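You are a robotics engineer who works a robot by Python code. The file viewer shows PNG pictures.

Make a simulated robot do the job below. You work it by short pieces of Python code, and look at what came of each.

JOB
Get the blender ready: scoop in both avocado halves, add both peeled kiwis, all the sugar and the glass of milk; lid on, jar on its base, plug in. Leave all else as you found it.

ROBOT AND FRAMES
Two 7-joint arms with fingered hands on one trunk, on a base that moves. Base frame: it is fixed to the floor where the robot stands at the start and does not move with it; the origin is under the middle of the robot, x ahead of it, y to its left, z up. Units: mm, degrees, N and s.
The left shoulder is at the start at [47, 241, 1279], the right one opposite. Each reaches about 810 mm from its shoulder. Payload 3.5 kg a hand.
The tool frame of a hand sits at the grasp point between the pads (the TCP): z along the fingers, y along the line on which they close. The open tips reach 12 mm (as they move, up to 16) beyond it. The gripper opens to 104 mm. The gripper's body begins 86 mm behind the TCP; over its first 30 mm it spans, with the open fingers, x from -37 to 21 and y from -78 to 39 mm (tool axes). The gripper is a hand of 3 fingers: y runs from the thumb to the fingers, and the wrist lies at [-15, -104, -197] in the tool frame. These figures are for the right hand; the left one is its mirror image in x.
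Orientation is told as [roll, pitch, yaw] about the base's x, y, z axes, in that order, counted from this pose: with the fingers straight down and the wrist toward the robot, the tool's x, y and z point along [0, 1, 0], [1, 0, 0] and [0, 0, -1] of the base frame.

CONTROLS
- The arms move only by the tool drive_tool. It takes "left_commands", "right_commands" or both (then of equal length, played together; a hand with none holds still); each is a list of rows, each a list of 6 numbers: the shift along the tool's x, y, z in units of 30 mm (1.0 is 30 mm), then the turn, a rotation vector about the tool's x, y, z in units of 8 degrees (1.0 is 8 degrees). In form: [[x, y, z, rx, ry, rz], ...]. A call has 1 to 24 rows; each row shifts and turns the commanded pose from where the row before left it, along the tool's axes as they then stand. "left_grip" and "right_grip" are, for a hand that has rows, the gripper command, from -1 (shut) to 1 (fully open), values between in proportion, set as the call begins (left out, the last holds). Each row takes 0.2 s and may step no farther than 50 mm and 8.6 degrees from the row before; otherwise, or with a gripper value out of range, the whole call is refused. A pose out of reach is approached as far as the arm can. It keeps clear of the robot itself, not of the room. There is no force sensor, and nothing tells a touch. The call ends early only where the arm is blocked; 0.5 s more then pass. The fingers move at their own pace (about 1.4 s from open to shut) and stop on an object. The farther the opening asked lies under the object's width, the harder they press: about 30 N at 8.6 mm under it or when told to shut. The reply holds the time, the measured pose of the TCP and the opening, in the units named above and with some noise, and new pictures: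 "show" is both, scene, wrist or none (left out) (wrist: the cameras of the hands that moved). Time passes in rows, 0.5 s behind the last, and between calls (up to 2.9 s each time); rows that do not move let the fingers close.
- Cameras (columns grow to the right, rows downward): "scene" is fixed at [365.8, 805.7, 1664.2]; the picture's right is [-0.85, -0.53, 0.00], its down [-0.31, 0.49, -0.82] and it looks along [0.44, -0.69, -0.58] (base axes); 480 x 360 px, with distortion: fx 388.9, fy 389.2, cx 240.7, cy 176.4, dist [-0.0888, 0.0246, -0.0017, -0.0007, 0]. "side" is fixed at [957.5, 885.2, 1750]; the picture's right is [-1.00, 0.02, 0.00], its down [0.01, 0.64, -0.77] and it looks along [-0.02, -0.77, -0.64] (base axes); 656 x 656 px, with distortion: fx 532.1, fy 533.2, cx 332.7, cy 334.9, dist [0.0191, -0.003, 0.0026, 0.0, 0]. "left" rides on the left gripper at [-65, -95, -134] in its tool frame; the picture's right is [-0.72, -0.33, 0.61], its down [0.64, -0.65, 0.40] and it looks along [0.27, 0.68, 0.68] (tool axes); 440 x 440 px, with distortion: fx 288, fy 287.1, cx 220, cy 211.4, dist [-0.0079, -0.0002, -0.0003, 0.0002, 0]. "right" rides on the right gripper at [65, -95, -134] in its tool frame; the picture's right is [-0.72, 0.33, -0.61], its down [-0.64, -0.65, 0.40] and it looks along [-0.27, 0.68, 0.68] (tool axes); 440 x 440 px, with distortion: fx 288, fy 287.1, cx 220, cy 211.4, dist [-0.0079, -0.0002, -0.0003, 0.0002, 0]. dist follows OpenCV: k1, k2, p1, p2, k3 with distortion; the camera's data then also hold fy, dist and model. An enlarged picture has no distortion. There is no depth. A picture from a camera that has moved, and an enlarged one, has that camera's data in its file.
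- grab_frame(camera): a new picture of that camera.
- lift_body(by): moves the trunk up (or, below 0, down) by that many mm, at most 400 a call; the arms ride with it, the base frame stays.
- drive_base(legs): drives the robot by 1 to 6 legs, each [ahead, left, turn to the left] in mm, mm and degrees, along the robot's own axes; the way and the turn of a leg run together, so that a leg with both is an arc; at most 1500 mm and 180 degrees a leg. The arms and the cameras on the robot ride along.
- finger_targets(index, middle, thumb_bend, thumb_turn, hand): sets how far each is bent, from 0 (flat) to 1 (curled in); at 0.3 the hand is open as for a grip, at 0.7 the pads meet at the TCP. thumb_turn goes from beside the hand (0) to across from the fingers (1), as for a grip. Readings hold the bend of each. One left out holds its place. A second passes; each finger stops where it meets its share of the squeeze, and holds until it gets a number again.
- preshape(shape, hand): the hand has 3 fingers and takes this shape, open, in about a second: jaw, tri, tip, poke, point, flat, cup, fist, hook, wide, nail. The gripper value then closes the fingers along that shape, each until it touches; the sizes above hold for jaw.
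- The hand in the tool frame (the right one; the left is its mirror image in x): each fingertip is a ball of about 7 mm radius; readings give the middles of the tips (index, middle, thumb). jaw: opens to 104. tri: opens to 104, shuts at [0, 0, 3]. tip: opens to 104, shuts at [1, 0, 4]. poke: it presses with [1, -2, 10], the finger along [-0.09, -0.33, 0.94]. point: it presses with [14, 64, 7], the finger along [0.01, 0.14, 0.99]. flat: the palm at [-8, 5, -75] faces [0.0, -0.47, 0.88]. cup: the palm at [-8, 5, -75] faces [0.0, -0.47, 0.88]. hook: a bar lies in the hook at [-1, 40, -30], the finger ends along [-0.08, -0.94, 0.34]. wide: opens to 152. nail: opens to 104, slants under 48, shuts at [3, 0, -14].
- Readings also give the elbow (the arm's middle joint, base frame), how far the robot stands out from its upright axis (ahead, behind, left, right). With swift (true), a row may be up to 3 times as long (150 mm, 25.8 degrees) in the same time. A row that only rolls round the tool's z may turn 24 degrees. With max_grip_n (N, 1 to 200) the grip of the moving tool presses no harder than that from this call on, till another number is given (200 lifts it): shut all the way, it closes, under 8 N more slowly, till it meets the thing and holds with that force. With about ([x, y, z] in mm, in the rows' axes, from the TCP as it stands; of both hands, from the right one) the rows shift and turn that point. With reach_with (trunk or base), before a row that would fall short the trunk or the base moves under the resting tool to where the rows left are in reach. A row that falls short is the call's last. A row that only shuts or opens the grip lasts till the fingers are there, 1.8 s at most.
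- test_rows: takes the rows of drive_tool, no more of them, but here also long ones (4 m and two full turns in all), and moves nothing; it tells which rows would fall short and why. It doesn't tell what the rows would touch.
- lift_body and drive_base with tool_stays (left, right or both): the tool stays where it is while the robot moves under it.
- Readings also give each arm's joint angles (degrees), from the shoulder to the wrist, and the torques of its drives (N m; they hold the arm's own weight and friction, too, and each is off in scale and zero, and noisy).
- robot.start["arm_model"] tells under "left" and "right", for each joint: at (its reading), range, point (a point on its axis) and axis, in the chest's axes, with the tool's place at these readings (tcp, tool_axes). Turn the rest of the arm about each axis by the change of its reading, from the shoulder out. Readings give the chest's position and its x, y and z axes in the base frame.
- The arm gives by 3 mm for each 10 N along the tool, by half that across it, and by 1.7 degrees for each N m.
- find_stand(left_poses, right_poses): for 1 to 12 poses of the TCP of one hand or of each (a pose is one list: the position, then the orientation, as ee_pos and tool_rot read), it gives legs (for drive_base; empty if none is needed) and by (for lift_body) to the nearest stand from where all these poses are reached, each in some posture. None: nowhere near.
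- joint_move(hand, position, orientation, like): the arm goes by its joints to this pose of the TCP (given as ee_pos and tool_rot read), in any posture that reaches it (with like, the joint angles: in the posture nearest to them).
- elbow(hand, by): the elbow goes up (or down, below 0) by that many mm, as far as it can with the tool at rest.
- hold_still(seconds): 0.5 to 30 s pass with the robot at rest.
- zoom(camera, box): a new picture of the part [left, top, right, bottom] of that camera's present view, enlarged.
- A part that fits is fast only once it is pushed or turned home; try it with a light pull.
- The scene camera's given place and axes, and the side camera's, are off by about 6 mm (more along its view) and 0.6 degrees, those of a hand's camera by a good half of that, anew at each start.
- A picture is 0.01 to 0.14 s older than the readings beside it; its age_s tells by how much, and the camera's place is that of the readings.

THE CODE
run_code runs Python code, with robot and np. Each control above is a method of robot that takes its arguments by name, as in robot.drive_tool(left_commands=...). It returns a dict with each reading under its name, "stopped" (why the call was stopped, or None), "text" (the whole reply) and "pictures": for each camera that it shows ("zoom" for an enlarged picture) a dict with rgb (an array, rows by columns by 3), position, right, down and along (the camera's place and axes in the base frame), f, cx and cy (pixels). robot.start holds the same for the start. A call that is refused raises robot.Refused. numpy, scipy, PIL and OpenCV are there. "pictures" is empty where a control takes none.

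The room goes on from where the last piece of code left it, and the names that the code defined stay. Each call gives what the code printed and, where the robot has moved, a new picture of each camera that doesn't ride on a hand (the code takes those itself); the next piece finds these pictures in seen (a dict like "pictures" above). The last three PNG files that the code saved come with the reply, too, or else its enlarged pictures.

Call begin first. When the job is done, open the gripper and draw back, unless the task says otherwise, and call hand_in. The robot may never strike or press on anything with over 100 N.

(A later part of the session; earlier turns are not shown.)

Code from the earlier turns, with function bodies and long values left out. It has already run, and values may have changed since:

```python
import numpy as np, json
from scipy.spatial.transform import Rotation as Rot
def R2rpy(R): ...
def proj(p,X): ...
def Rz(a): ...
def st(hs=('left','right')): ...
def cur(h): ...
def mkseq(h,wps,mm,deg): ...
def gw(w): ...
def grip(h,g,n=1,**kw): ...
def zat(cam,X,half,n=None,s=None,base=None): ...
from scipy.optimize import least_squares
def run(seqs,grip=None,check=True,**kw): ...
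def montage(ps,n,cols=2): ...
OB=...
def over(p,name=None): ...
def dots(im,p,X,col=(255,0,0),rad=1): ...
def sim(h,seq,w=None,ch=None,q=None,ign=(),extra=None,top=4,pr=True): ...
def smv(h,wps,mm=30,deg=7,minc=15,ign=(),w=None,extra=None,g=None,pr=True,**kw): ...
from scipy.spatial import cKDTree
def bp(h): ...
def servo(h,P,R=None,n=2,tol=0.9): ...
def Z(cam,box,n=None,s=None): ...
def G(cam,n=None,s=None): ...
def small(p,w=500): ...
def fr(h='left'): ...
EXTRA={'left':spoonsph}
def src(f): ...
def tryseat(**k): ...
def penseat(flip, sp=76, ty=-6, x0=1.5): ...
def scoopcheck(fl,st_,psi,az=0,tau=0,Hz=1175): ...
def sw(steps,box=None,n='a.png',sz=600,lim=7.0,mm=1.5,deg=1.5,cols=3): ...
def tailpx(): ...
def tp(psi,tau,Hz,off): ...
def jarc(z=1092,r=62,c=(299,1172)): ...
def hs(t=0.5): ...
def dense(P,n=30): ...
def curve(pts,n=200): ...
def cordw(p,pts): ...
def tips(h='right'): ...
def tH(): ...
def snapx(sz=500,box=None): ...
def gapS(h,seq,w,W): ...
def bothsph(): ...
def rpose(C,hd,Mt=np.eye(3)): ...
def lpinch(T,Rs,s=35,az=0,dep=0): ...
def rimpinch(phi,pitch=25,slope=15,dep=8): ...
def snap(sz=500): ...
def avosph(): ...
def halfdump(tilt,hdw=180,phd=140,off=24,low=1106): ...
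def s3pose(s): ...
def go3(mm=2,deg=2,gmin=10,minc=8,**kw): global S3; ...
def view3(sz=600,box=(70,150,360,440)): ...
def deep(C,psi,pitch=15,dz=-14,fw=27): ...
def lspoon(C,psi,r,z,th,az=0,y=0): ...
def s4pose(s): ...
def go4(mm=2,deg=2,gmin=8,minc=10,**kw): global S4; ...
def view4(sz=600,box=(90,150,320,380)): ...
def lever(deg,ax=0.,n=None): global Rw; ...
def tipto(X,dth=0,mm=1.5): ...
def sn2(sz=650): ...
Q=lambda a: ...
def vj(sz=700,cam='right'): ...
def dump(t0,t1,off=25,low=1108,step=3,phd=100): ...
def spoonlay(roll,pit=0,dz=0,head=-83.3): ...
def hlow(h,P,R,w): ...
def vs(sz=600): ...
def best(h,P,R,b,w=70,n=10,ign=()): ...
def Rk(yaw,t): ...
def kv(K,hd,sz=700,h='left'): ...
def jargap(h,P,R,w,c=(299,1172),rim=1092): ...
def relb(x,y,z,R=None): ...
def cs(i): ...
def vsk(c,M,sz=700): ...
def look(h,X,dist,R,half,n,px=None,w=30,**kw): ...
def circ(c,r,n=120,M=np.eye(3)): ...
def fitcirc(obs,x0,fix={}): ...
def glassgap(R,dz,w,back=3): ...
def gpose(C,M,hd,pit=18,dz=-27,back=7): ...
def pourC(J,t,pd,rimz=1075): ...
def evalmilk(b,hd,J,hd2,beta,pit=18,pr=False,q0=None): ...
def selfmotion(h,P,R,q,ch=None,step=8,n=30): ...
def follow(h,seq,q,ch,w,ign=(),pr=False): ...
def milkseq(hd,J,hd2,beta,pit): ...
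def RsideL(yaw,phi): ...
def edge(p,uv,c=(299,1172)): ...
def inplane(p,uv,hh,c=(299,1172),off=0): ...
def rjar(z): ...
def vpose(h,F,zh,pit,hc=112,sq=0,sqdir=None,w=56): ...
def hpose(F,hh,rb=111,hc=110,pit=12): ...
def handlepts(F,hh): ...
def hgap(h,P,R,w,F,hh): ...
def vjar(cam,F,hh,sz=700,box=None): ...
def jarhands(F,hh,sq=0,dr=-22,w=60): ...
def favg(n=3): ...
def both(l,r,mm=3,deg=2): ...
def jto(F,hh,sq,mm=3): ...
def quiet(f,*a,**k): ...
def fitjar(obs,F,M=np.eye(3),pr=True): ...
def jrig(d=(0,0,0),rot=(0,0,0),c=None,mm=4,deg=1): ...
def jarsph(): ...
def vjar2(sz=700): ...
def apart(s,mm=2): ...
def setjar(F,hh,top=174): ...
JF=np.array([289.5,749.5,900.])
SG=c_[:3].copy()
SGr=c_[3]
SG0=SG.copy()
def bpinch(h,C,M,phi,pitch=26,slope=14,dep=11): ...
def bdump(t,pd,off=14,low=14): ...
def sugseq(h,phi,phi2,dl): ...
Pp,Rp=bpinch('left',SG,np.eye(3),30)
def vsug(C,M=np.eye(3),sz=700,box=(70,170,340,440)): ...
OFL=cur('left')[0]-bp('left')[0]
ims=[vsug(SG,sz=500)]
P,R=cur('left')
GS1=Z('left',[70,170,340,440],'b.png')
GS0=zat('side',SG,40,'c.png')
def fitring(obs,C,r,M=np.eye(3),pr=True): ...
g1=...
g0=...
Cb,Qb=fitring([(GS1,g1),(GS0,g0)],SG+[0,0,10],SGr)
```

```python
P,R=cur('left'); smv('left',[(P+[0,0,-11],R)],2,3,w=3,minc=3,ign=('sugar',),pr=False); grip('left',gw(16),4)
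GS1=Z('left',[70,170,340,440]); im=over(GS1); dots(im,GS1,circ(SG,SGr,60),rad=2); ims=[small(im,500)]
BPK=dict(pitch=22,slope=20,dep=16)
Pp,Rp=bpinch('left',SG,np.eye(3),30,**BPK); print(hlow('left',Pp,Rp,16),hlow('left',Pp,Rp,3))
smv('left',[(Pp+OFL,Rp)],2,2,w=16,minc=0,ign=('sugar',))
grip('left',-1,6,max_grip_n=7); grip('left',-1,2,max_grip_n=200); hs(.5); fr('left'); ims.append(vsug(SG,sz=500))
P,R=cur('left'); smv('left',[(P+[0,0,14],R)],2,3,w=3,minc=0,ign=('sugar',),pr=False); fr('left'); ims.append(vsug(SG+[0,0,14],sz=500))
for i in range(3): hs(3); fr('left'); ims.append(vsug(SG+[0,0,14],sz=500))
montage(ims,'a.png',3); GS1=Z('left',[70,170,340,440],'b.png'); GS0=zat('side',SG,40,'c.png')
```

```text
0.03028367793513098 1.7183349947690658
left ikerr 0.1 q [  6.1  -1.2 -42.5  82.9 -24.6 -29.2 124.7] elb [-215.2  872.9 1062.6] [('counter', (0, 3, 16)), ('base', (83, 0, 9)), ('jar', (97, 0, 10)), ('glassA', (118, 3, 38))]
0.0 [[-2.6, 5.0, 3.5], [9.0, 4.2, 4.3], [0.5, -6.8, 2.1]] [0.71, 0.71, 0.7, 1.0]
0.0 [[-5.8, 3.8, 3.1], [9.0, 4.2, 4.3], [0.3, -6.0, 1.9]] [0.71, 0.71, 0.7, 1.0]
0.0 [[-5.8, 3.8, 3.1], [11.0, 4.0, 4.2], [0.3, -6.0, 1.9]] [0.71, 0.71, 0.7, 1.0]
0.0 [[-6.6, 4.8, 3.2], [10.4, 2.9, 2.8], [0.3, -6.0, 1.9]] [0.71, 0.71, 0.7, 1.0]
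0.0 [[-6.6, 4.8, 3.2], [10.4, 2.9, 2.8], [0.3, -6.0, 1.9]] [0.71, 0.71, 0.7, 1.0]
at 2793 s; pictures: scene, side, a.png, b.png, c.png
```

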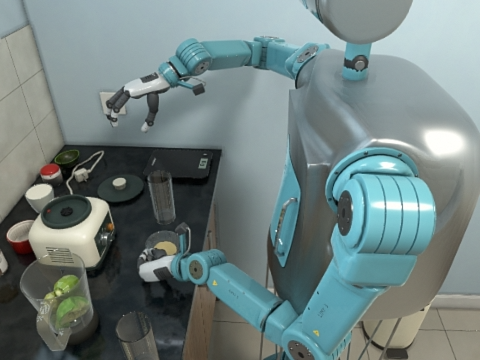

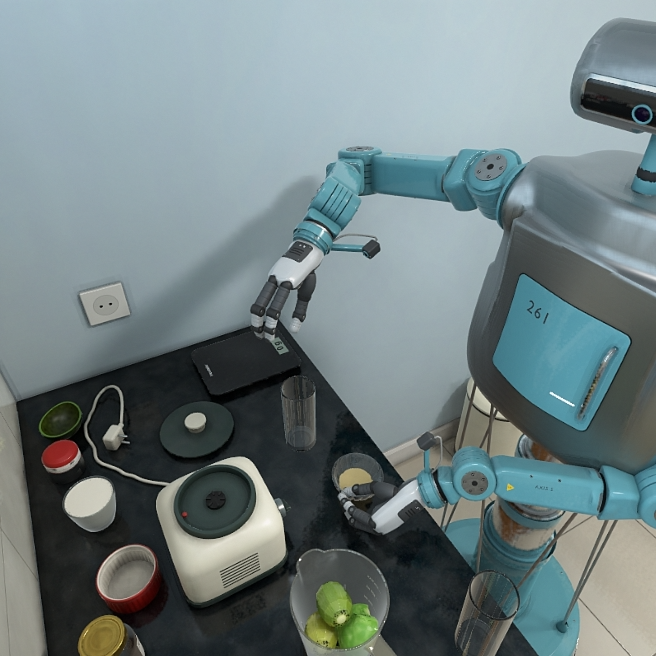

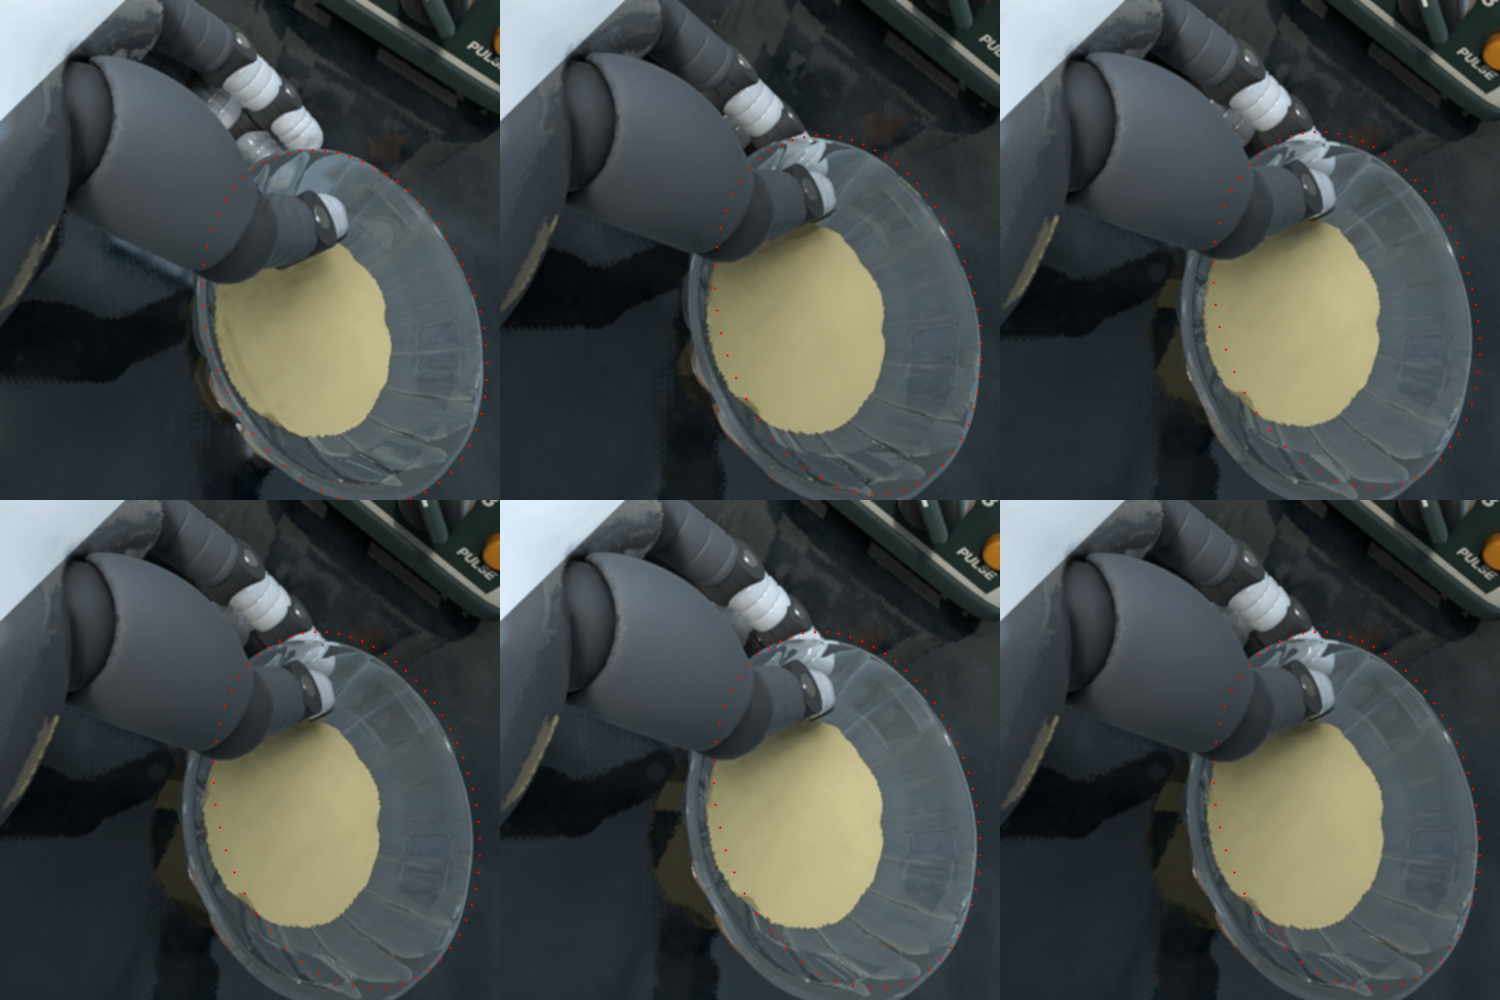

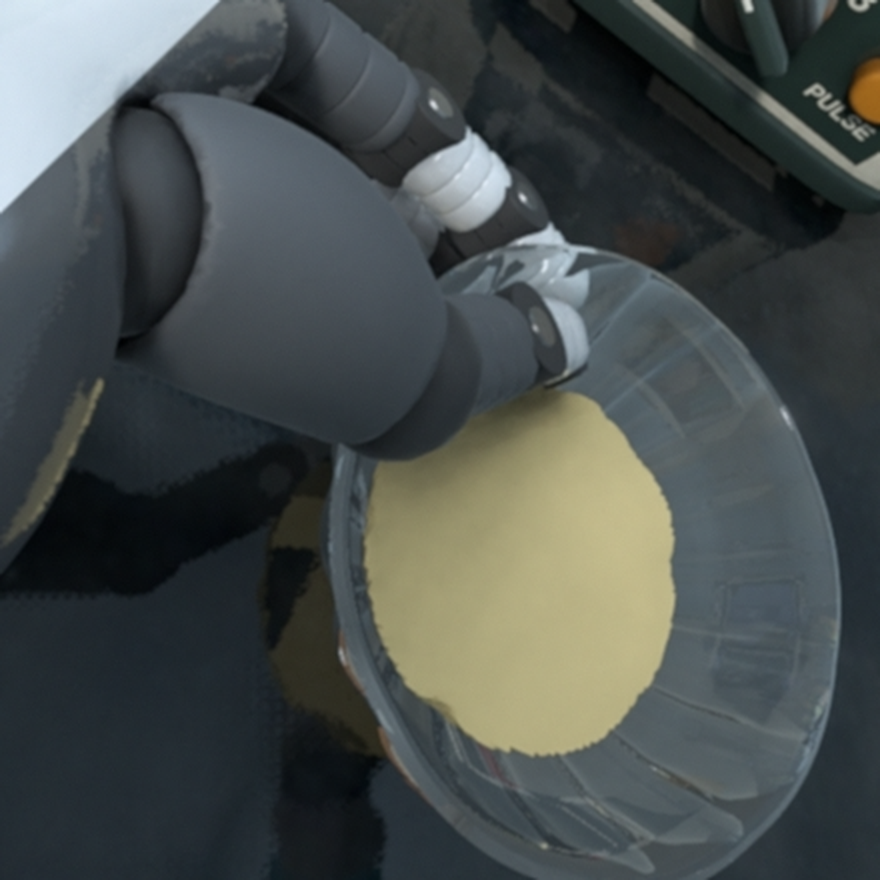

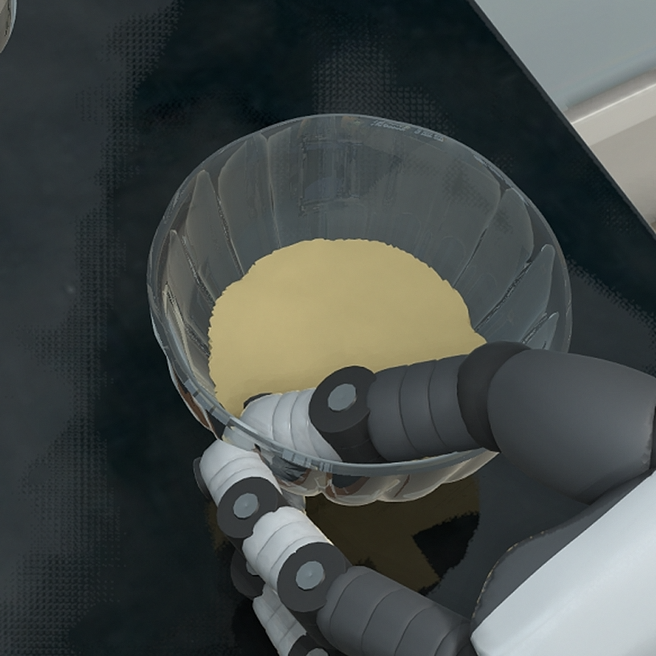

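```python
g1=[(445,272),(500,249),(570,244),(650,265),(730,325),(790,410),(828,510),(841,610),(833,720),(800,815),(745,872),(520,868),(450,815),(390,735),(345,630),(329,530),(337,450)]
g0=[(148,275),(160,220),(200,165),(265,127),(335,113),(410,121),(480,152),(535,200),(565,258),(572,320),(480,458),(420,472),(350,474),(280,458),(215,420),(165,350)]
Cb,Qb=fitring([(GS1,g1),(GS0,g0)],SG+[0,0,14],SGr)
BT,BR=GS1['R'].T@(Cb-GS1['P']),GS1['R'].T@Qb
def bowlsph(): return np.array([np.r_[BT+BR@[r0*np.cos(a),r0*np.sin(a),z],r] for z,r0,r in ((-8,38,9),(-26,20,13)) for a in np.arange(8)*np.pi/4])
EXTRA['left']=bowlsph; OB.pop('sugar')
def bhand(C,M,dyaw=-8): Rr=M@Rz(dyaw)@BR.T; return np.array(C)-Rr@BT,Rr
PD=22-150
P,R=cur('left'); wp=[(P+[0,0,70],R),(P+[45,25,200],R),bhand(*bdump(0,PD))]
sq=mkseq('left',wp,14,3)+[bhand(*bdump(t,PD)) for t in range(5,141,5)]; sim('left',sq,w=3,extra=bowlsph(),top=5)
smv('left',wp,14,3,w=3,extra=bowlsph(),minc=8); fr('left')
def vb(sz=600):
    a=G('left',s=2); C,M=a['P']+a['R']@BT,a['R']@BR; im=over(a); dots(im,a,circ(C,SGr,50,M),rad=2); dots(im,a,circ(JF+[0,0,174],61.5,60),(255,255,0),2)
    p=Z('side',[265,506,415,656]); i2=over(p); dots(i2,p,circ(C,SGr,50,M),rad=2); return [small(im[280:,200:800],sz),small(i2,sz)]
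montage(vb(),'a.png')
```

```text
c [114.4 544.8 954.8] lean(u,v) [-1.9, 3.3] rms 0.52
left ikerr 0.0 q [ 31.2  19.3 -58.7  89.4 -95.6 -43.2  78.5] elb [-102.   974.8 1111.8] [('jar', (12, 48, 46)), ('glassA', (15, 61, 58)), ('spout', (23, 29, 56)), ('counter', (29, 0, 52)), ('jhandle', (34, 33, 52))]
left ikerr 0.0 q [ 43.6  23.9 -27.7  75.9  54.3 -50.1  71.2] elb [ -52.3 1008.5 1166.5] [('jar', (16, 33, 49)), ('spout', (23, 29, 56)), ('counter', (29, 0, 52)), ('jhandle', (34, 33, 52))]
0.0 [[-7.0, 3.3, 3.9], [10.4, 2.9, 2.8], [-0.3, -6.9, 1.9]] [0.71, 0.71, 0.7, 1.0]
at 2801 s; pictures: scene, side, a.png
```

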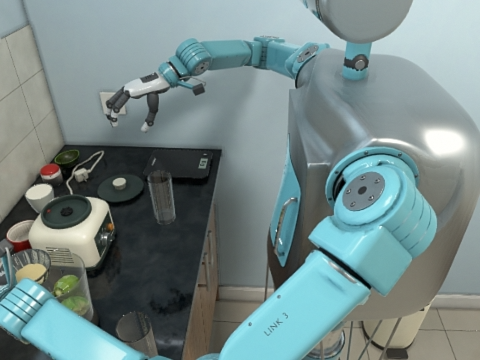

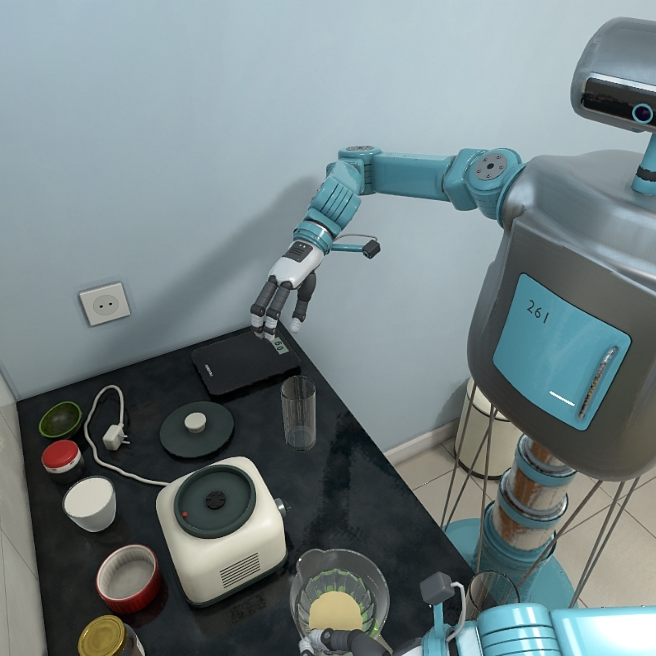

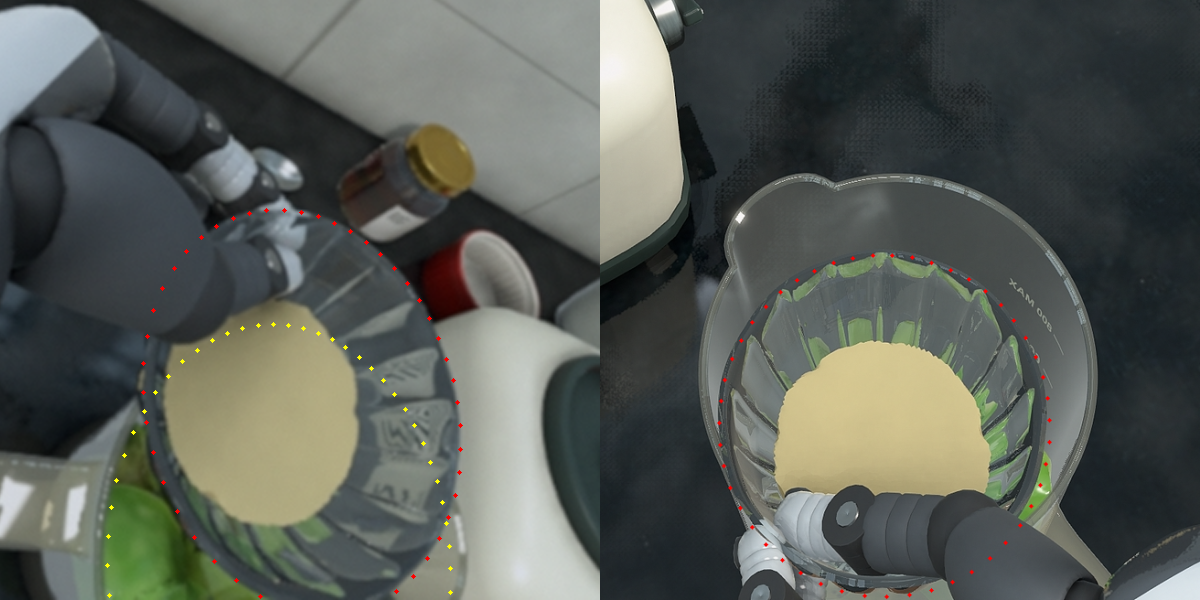

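```python
def tipb(t0,t1,step=3,**k):
    ts=np.linspace(t0,t1,int(np.ceil(abs(t1-t0)/step))+1)[1:]; smv('left',[bhand(*bdump(t,PD,**k)) for t in ts],6,step+.5,w=3,extra=bowlsph(),minc=6)
ims=[]
for a,b in ((0,55),(55,75),(75,90)):
    tipb(a,b,3 if a==0 else 2); hs(.5); ims+=vb(500)
montage(ims[0::2]+ims[1::2],'a.png',3); fr('left')
```

```text
left ikerr 0.3 q [ 46.2  31.4 -48.4  96.    1.  -46.7  85.1] elb [ -55.8 1037.6 1182.4] [('jar', (15, 14, 54)), ('jhandle', (35, 0, 52)), ('spout', (48, 0, 55)), ('glassA', (123, 18, 59))]
left ikerr 0.2 q [ 42.6  28.6 -51.2  99.8 -21.  -48.7  82.2] elb [ -64.8 1022.8 1164.6] [('jar', (12, 9, 46)), ('jhandle', (42, 0, 53)), ('spout', (46, 9, 47)), ('glassA', (100, 9, 59))]
left ikerr 0.1 q [ 41.4  27.2 -55.7 100.9 -36.6 -50.2  80.6] elb [ -68.1 1014.8 1157.2] [('jar', (12, 0, 46)), ('spout', (44, 7, 47)), ('jhandle', (45, 0, 45)), ('glassA', (85, 7, 59))]
0.0 [[-4.6, 5.1, 2.9], [11.0, 1.7, 2.4], [-0.2, -5.7, 1.9]] [0.71, 0.72, 0.7, 1.0]
at 2811 s; pictures: scene, side, a.png
```

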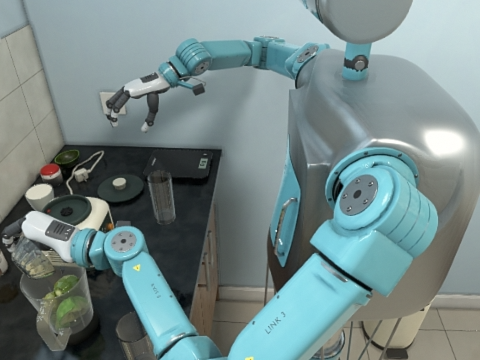

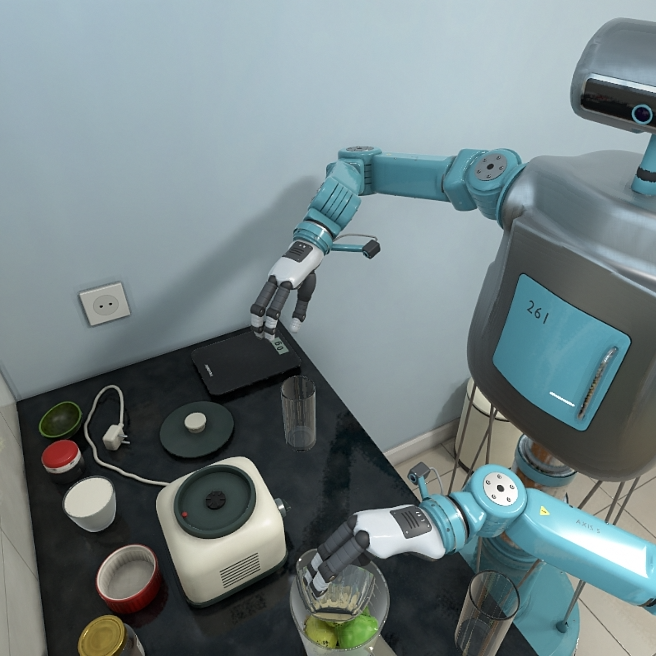

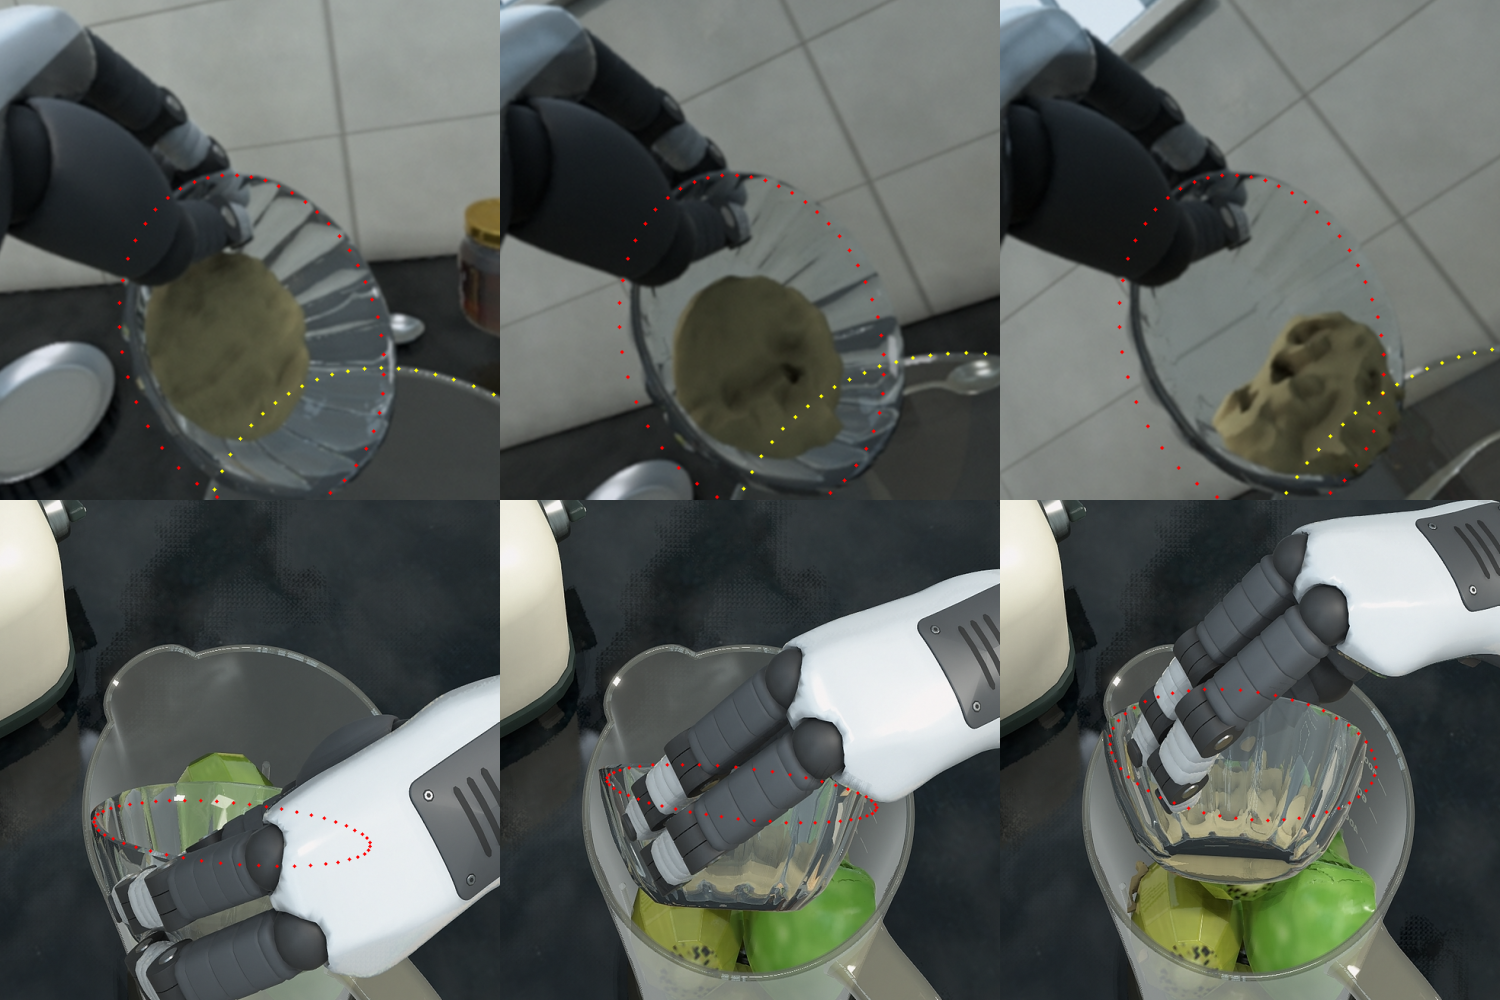

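```python
ims=[]
for a,b in ((90,105),(105,120),(120,133)):
    tipb(a,b,2,off=16); hs(.5); ims+=vb(500)
montage(ims[0::2]+ims[1::2],'a.png',3); fr('left'); Z('left',[130,230,340,440],'b.png')
```

```text
left ikerr 0.1 q [ 40.9  26.1 -60.8  99.7 -51.8 -51.   79.5] elb [ -70.1 1008.6 1151.5] [('jar', (14, 0, 46)), ('spout', (43, 7, 47)), ('jhandle', (47, 0, 46)), ('glassA', (66, 7, 58))]
left ikerr 0.3 q [ 39.9  24.7 -65.3  96.4 -67.3 -51.3  78.7] elb [ -73.4 1000.7 1144.8] [('jar', (16, 2, 46)), ('spout', (41, 7, 47)), ('glassA', (43, 7, 58)), ('jhandle', (49, 0, 46))]
left ikerr 0.2 q [ 39.8  23.7 -69.5  91.9 -80.2 -52.1  78.9] elb [ -74.   994.8 1141.6] [('jar', (17, 6, 46)), ('glassA', (24, 6, 58)), ('spout', (38, 6, 47)), ('jhandle', (51, 0, 46))]
0.0 [[-7.2, 5.5, 3.2], [8.2, 3.5, 3.3], [-1.9, -6.0, 1.7]] [0.71, 0.71, 0.7, 1.0]
at 2824 s; pictures: scene, side, a.png, b.png
```

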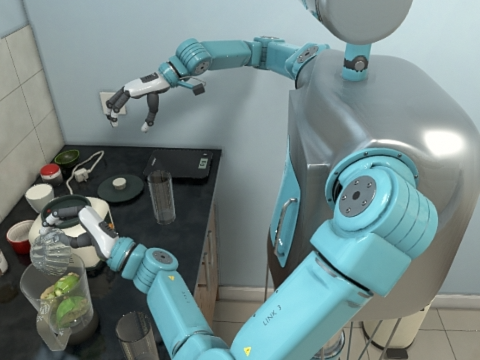

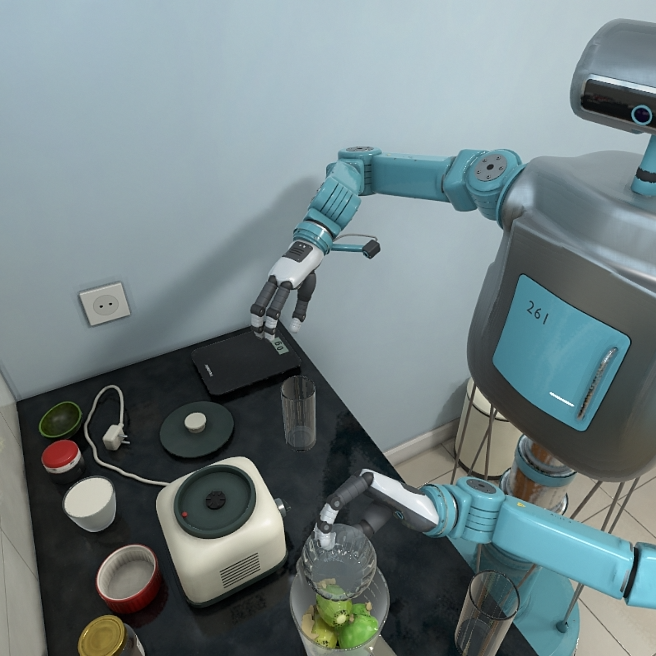

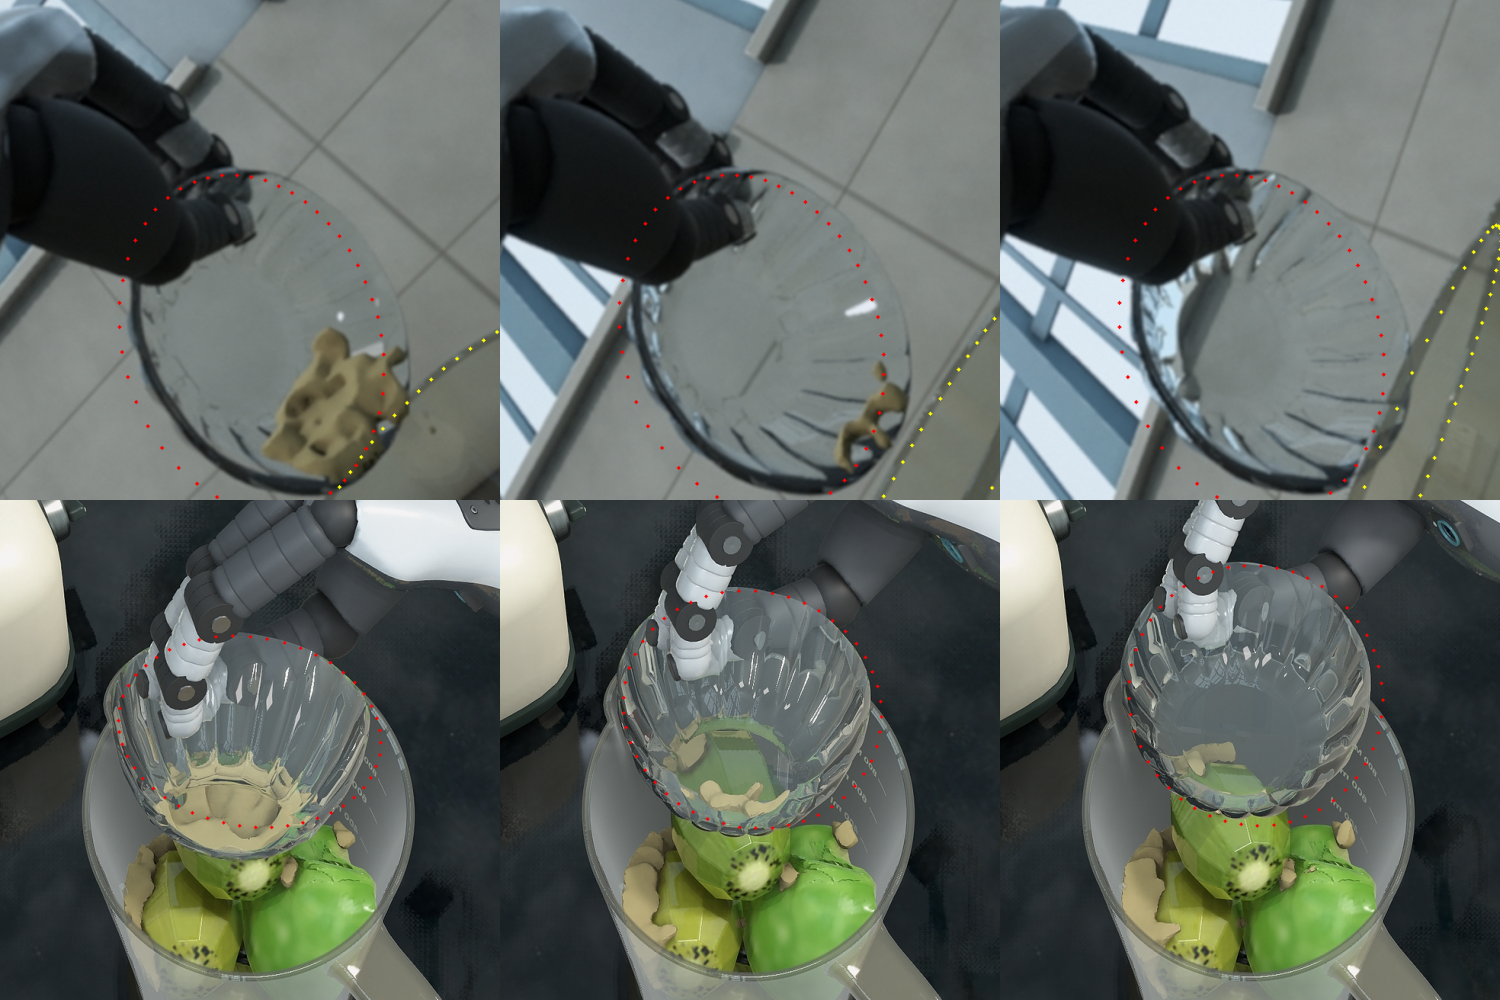

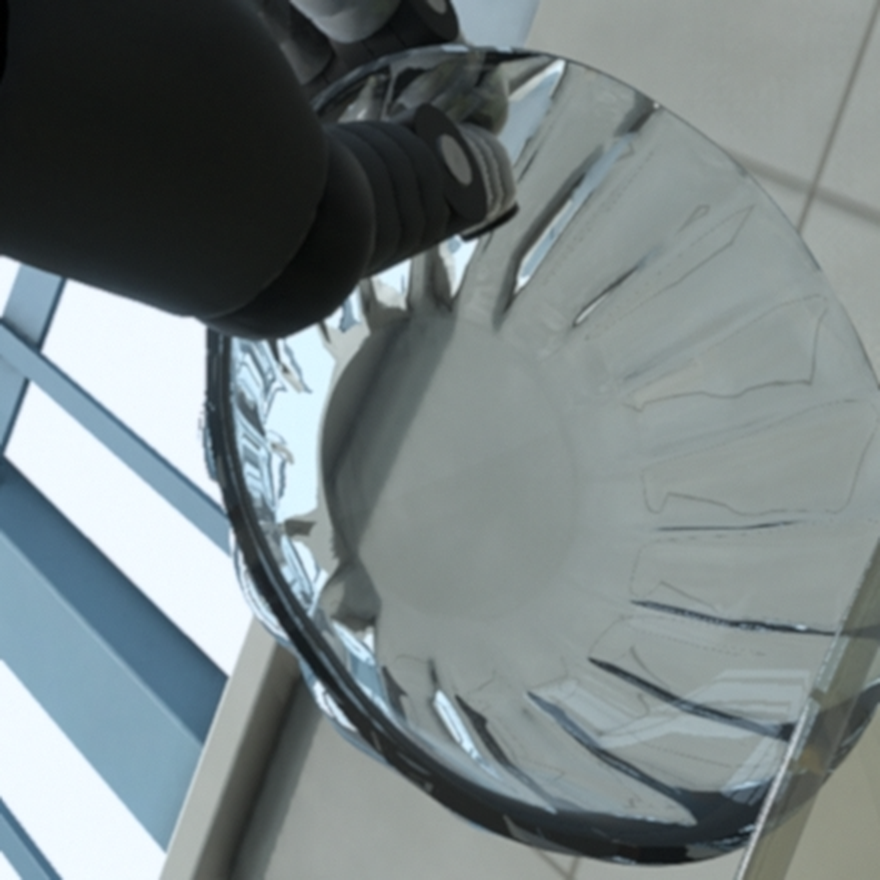

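```python
smv('left',[bhand(*bdump(t,PD,low=14+(133-t)*.1)) for t in np.linspace(133,0,25)[1:]],12,6,w=3,extra=bowlsph(),minc=6)
Pb,Rb=bhand(SG0,np.eye(3),0)
smv('left',[(Pb+[45,25,215],Rb),(Pb+[0,0,80],Rb),(Pb+[0,0,22],Rb)],16,4,w=3,extra=bowlsph(),minc=8); fr('left')
GS1=Z('left',[70,170,340,440],'b.png'); GS0=zat('side',SG0,40,'c.png'); Z('side',[255,486,425,656],'a.png')
```

```text
left ikerr 0.0 q [ 49.9  31.6 -41.7  77.6  60.2 -44.   79.7] elb [ -44.3 1040.2 1196.8] [('jar', (17, 0, 46)), ('glassA', (33, 0, 58)), ('spout', (38, 0, 47)), ('jhandle', (45, 23, 52))]
  dev left [-2.4  1.6 -2.5] 0.5
left ikerr 0.0 q [ 19.    7.1 -60.   87.8 -21.4 -44.4 140.1] elb [-155.   911.4 1075.3] [('counter', (22, 30, 49)), ('jar', (30, 0, 49)), ('spout', (32, 3, 56)), ('jhandle', (50, 0, 52))]
  dev left [-2.8  1.2 -0.8] 0.5
  dev left [-2.8  2.2 -1.7] 0.5
0.0 [[-7.2, 5.5, 3.2], [6.8, 2.5, 3.3], [-1.9, -6.0, 1.7]] [0.71, 0.71, 0.7, 1.0]
at 2840 s; pictures: scene, side, b.png, c.png, a.png
```

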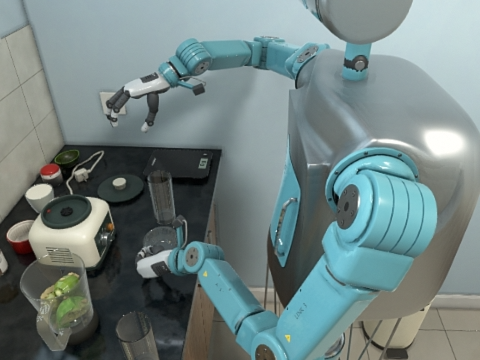

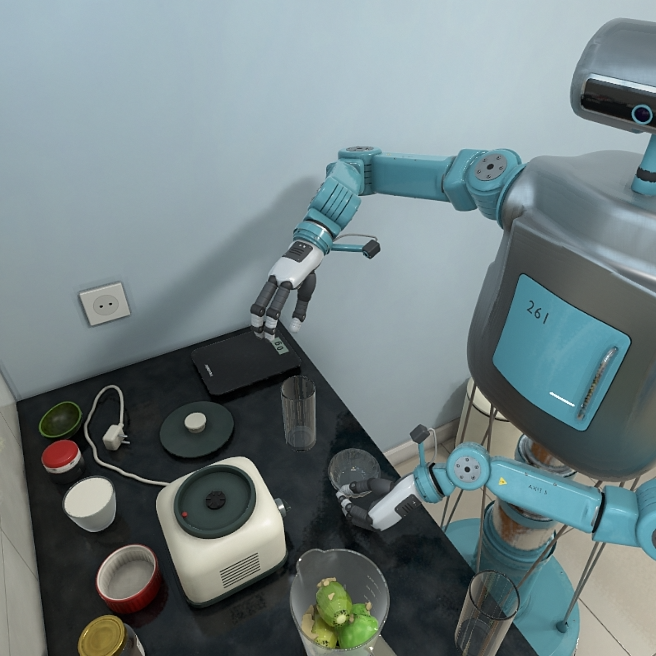

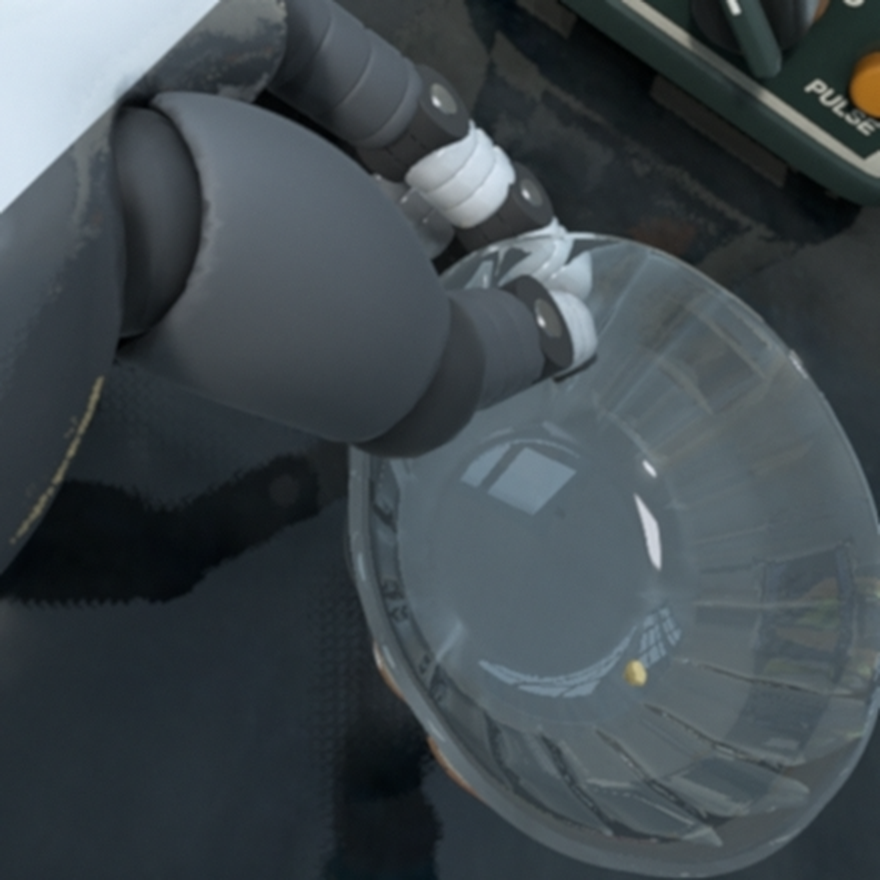

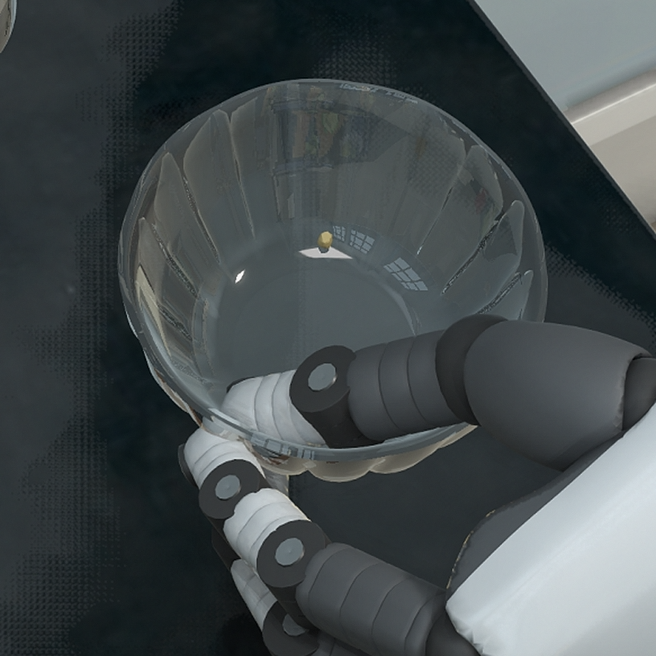

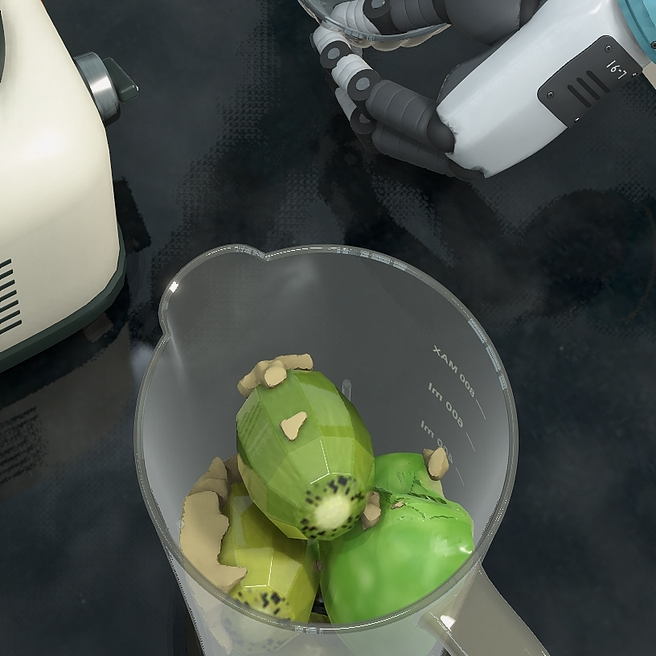

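```python
g1=[(445,270),(500,240),(570,232),(650,246),(730,290),(800,360),(855,450),(879,530),(870,730),(830,810),(770,860),(690,877),(600,862),(510,815),(440,735),(380,635),(350,540),(351,455)]
g0=[(119,260),(128,205),(165,145),(225,98),(300,78),(375,83),(445,112),(505,165),(540,230),(547,290),(460,428),(400,448),(330,457),(260,443),(195,405),(140,335)]
Cb,Qb=fitring([(GS1,g1),(GS0,g0)],SG0+[0,0,22],SGr)
Qfull=Qb@GS1['R']@BR if False else None
M_old=GS1['R']@BR; rv=np.cross(M_old[:,2],Qb[:,2]); M_new=Rot.from_rotvec(rv).as_matrix()@M_old
BT,BR=GS1['R'].T@(Cb-GS1['P']),GS1['R'].T@M_new
P,R=cur('left')
for dy,dl in ((-8,150),(5,150),(15,150),(5,140)):
    pd=30+dy-dl; wp=[(P+[0,0,60],R),(P+[45,25,190],R),bhand(*bdump(0,pd),dy)]
    print(dy,dl,end=' '); sim('left',mkseq('left',wp,20,5)+[bhand(*bdump(t,pd,off=10),dy) for t in range(10,151,10)],w=3,extra=bowlsph(),top=3)
```

```text
c [119.8 541.7 964.4] lean(u,v) [1.3, 5.0] rms 0.44
-8 150 left ikerr 0.0 q [ 43.8  22.6 -81.1  83.  -95.8 -59.3  77. ] elb [ -61.1  988.8 1147.8] [('glassA', (-3, 38, 58)), ('jar', (12, 31, 46)), ('spout', (22, 20, 56))]
5 150 left ikerr 0.0 q [ 54.1  14.6 -96.5  76.9 -75.9 -78.   65.8] elb [ -23.3  947.4 1174.3] [('jar', (12, 31, 46)), ('glassA', (20, 38, 59)), ('spout', (24, 19, 56))]
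15 150 left ikerr 0.0 q [  58.7    6.6 -103.5   69.   -64.   -88.7   62.3] elb [  -7.7  906.3 1188.8] [('jar', (12, 31, 46)), ('spout', (25, 19, 56)), ('jhandle', (28, 23, 51))]
5 140 left ikerr 0.0 q [  62.5    1.6 -107.    66.1  -50.7  -93.8   56.7] elb [   1.7  880.3 1204.3] [('jar', (13, 31, 47)), ('spout', (24, 19, 56)), ('jhandle', (28, 23, 51))]
at 2840 s; pictures: none, as the robot has not moved
```

```python
dy=12; pd=30+dy-150; wp=[(P+[0,0,60],R),(P+[45,25,190],R),bhand(*bdump(0,pd),dy)]
smv('left',wp,18,4,w=3,extra=bowlsph(),minc=8)
smv('left',[bhand(*bdump(t,pd,off=10),dy) for t in range(5,148,5)],12,5.5,w=3,extra=bowlsph(),minc=6); hs(.5); ims=[small(over(Z('left',[150,230,360,440])),600)]
P,R=cur('left'); run({'left':[(P+[0,0,z],R) for z in (7,0,7,0,7,0,7,0)]}); hs(.5); ims.append(small(over(Z('left',[150,230,360,440])),600))
smv('left',[bhand(*bdump(t,pd,off=10,low=14+(145-t)*.1),dy) for t in np.linspace(145,0,25)[1:]],14,6.5,w=3,extra=bowlsph(),minc=6); ims.append(small(over(Z('left',[70,170,340,440])),600)); montage(ims,'a.png',3); fr('left')
```

```text
left ikerr 0.0 q [ 38.8  30.8 -37.8  96.3  20.2 -56.2 115.1] elb [ -78.5 1038.7 1159.7] [('jar', (16, 26, 49)), ('spout', (24, 22, 56)), ('jhandle', (29, 26, 51)), ('counter', (37, 0, 16))]
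left ikerr 0.0 q [ 57.5   9.8 -99.7  74.  -65.7 -86.3  64.7] elb [ -11.   922.8 1186. ] [('jar', (12, 14, 46)), ('jhandle', (31, 0, 52)), ('spout', (36, 28, 48)), ('glassA', (39, 28, 60))]
left ikerr 0.0 q [ 39.2  30.1 -35.8  97.7  21.1 -58.9 113.5] elb [ -75.7 1036.1 1159.8] [('jar', (17, 0, 46)), ('spout', (38, 0, 47)), ('jhandle', (42, 15, 54)), ('glassA', (45, 0, 60))]
0.0 [[-7.2, 5.5, 3.2], [6.8, 2.5, 3.3], [-1.9, -6.0, 1.7]] [0.71, 0.71, 0.7, 1.0]
at 2864 s; pictures: scene, side, a.png
```

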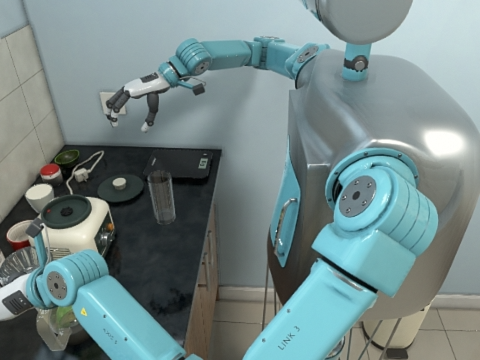

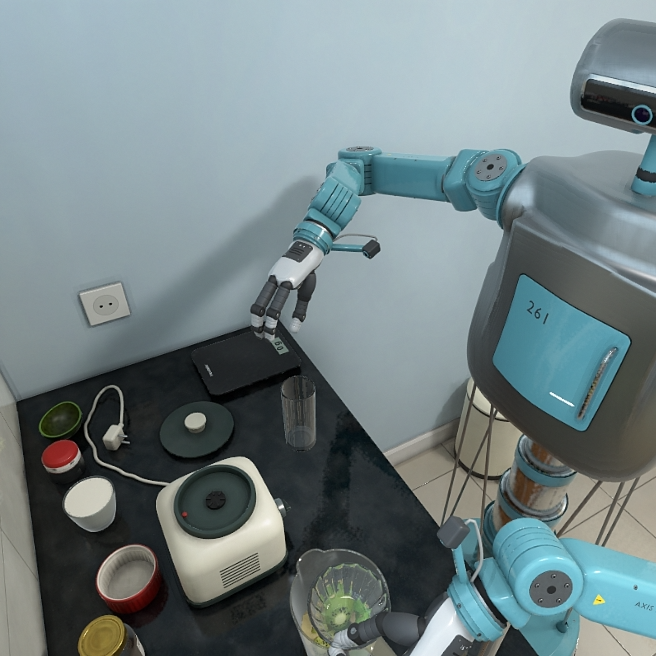

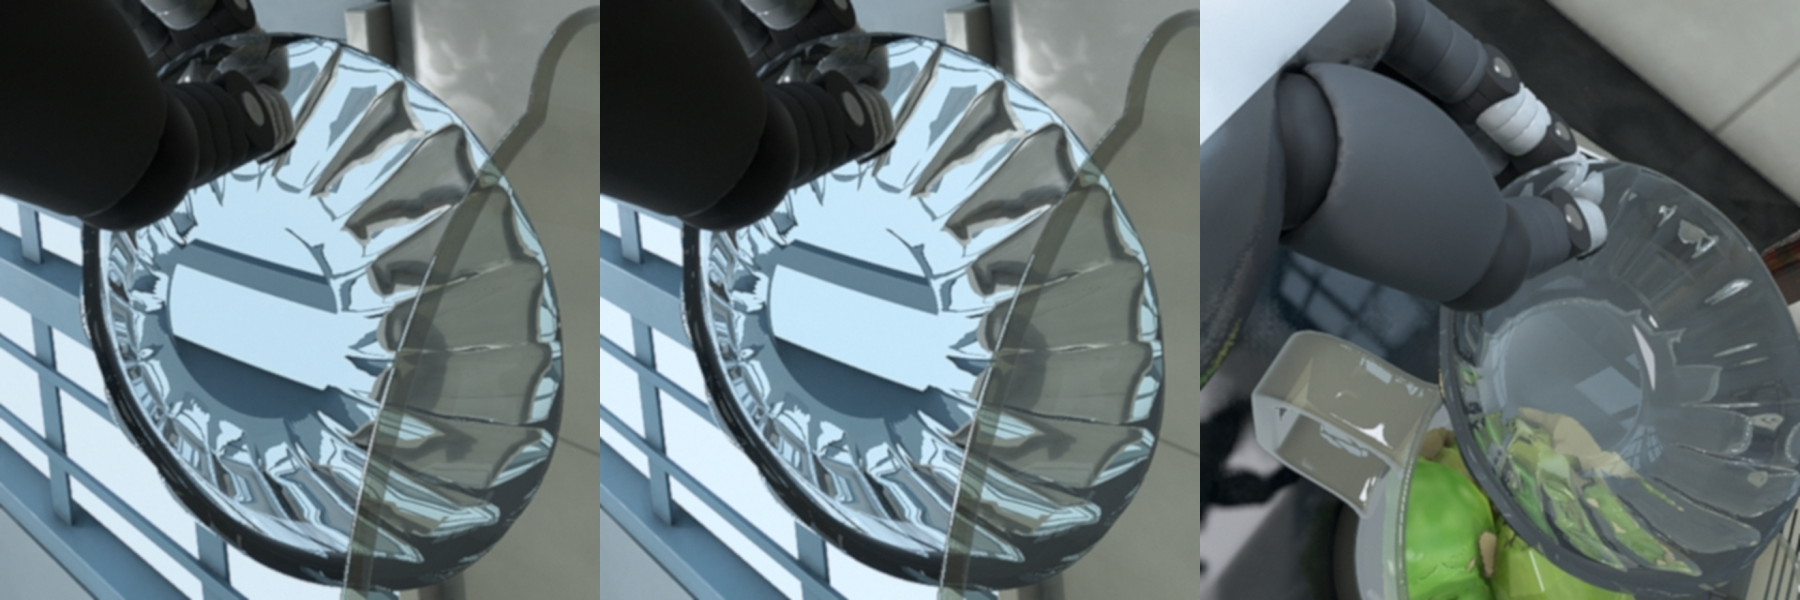

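```python
st()
Pb,Rb=bhand(SG0,np.eye(3),0); print(Pb,R2rpy(Rb))
smv('left',[(Pb+[45,25,215],Rb),(Pb+[0,0,80],Rb),(Pb+[0,0,22],Rb)],16,4,w=3,extra=bowlsph(),minc=8)
st(['left']); fr()
a=zat('side',SG0+[0,0,10],50,'a.png'); b=G('left','b.png',2)
```

```text
t 2864.4 base [-291.1  657.1    0.1] chest [-276.9  658.9 1361.3] trunk [-456.0, 298.0]
left [ 330.2  817.8 1126.2] rpy [-59.9  15.7  44.2] w 0.0 jaw q [ 39.9  31.3 -37.2  97.6  21.6 -58.1 114.5] elb [ -73.2 1040.5 1164.7]
right [ 183.5  422.9 1230.1] rpy [ -0.1 -24.9  25.2] w 59.0 jaw q [ 54.1  73.3 -46.7 129.7  53.3 -47.2  37. ] elb [-160.7  134.5 1309.5]
[152.5 562.1 921.3] [-59.9  15.8  32.3]
left ikerr 0.0 q [ 20.8   7.4 -63.2  88.6 -23.1 -49.6 139.7] elb [-147.7  912.7 1078.2] [('counter', (22, 30, 49)), ('jar', (31, 0, 49)), ('spout', (34, 4, 56)), ('jhandle', (46, 0, 51))]
  dev left [ 1.5  3.9 -1.7] 0.5
t 2872.4 base [-291.1  657.1    0.1] chest [-277.   658.8 1361.7] trunk [-456.0, 298.0]
left [154.  566.  941.6] rpy [-60.   15.4  32. ] w 0.0 jaw q [ 20.    7.7 -62.2  88.7 -23.4 -48.6 138.7] elb [-152.3  913.  1076.4]
0.0 [[-7.2, 5.5, 3.2], [6.8, 2.5, 3.3], [-1.9, -6.0, 1.7]] [0.71, 0.71, 0.7, 1.0]
at 2873 s; pictures: scene, side, a.png, b.png
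```

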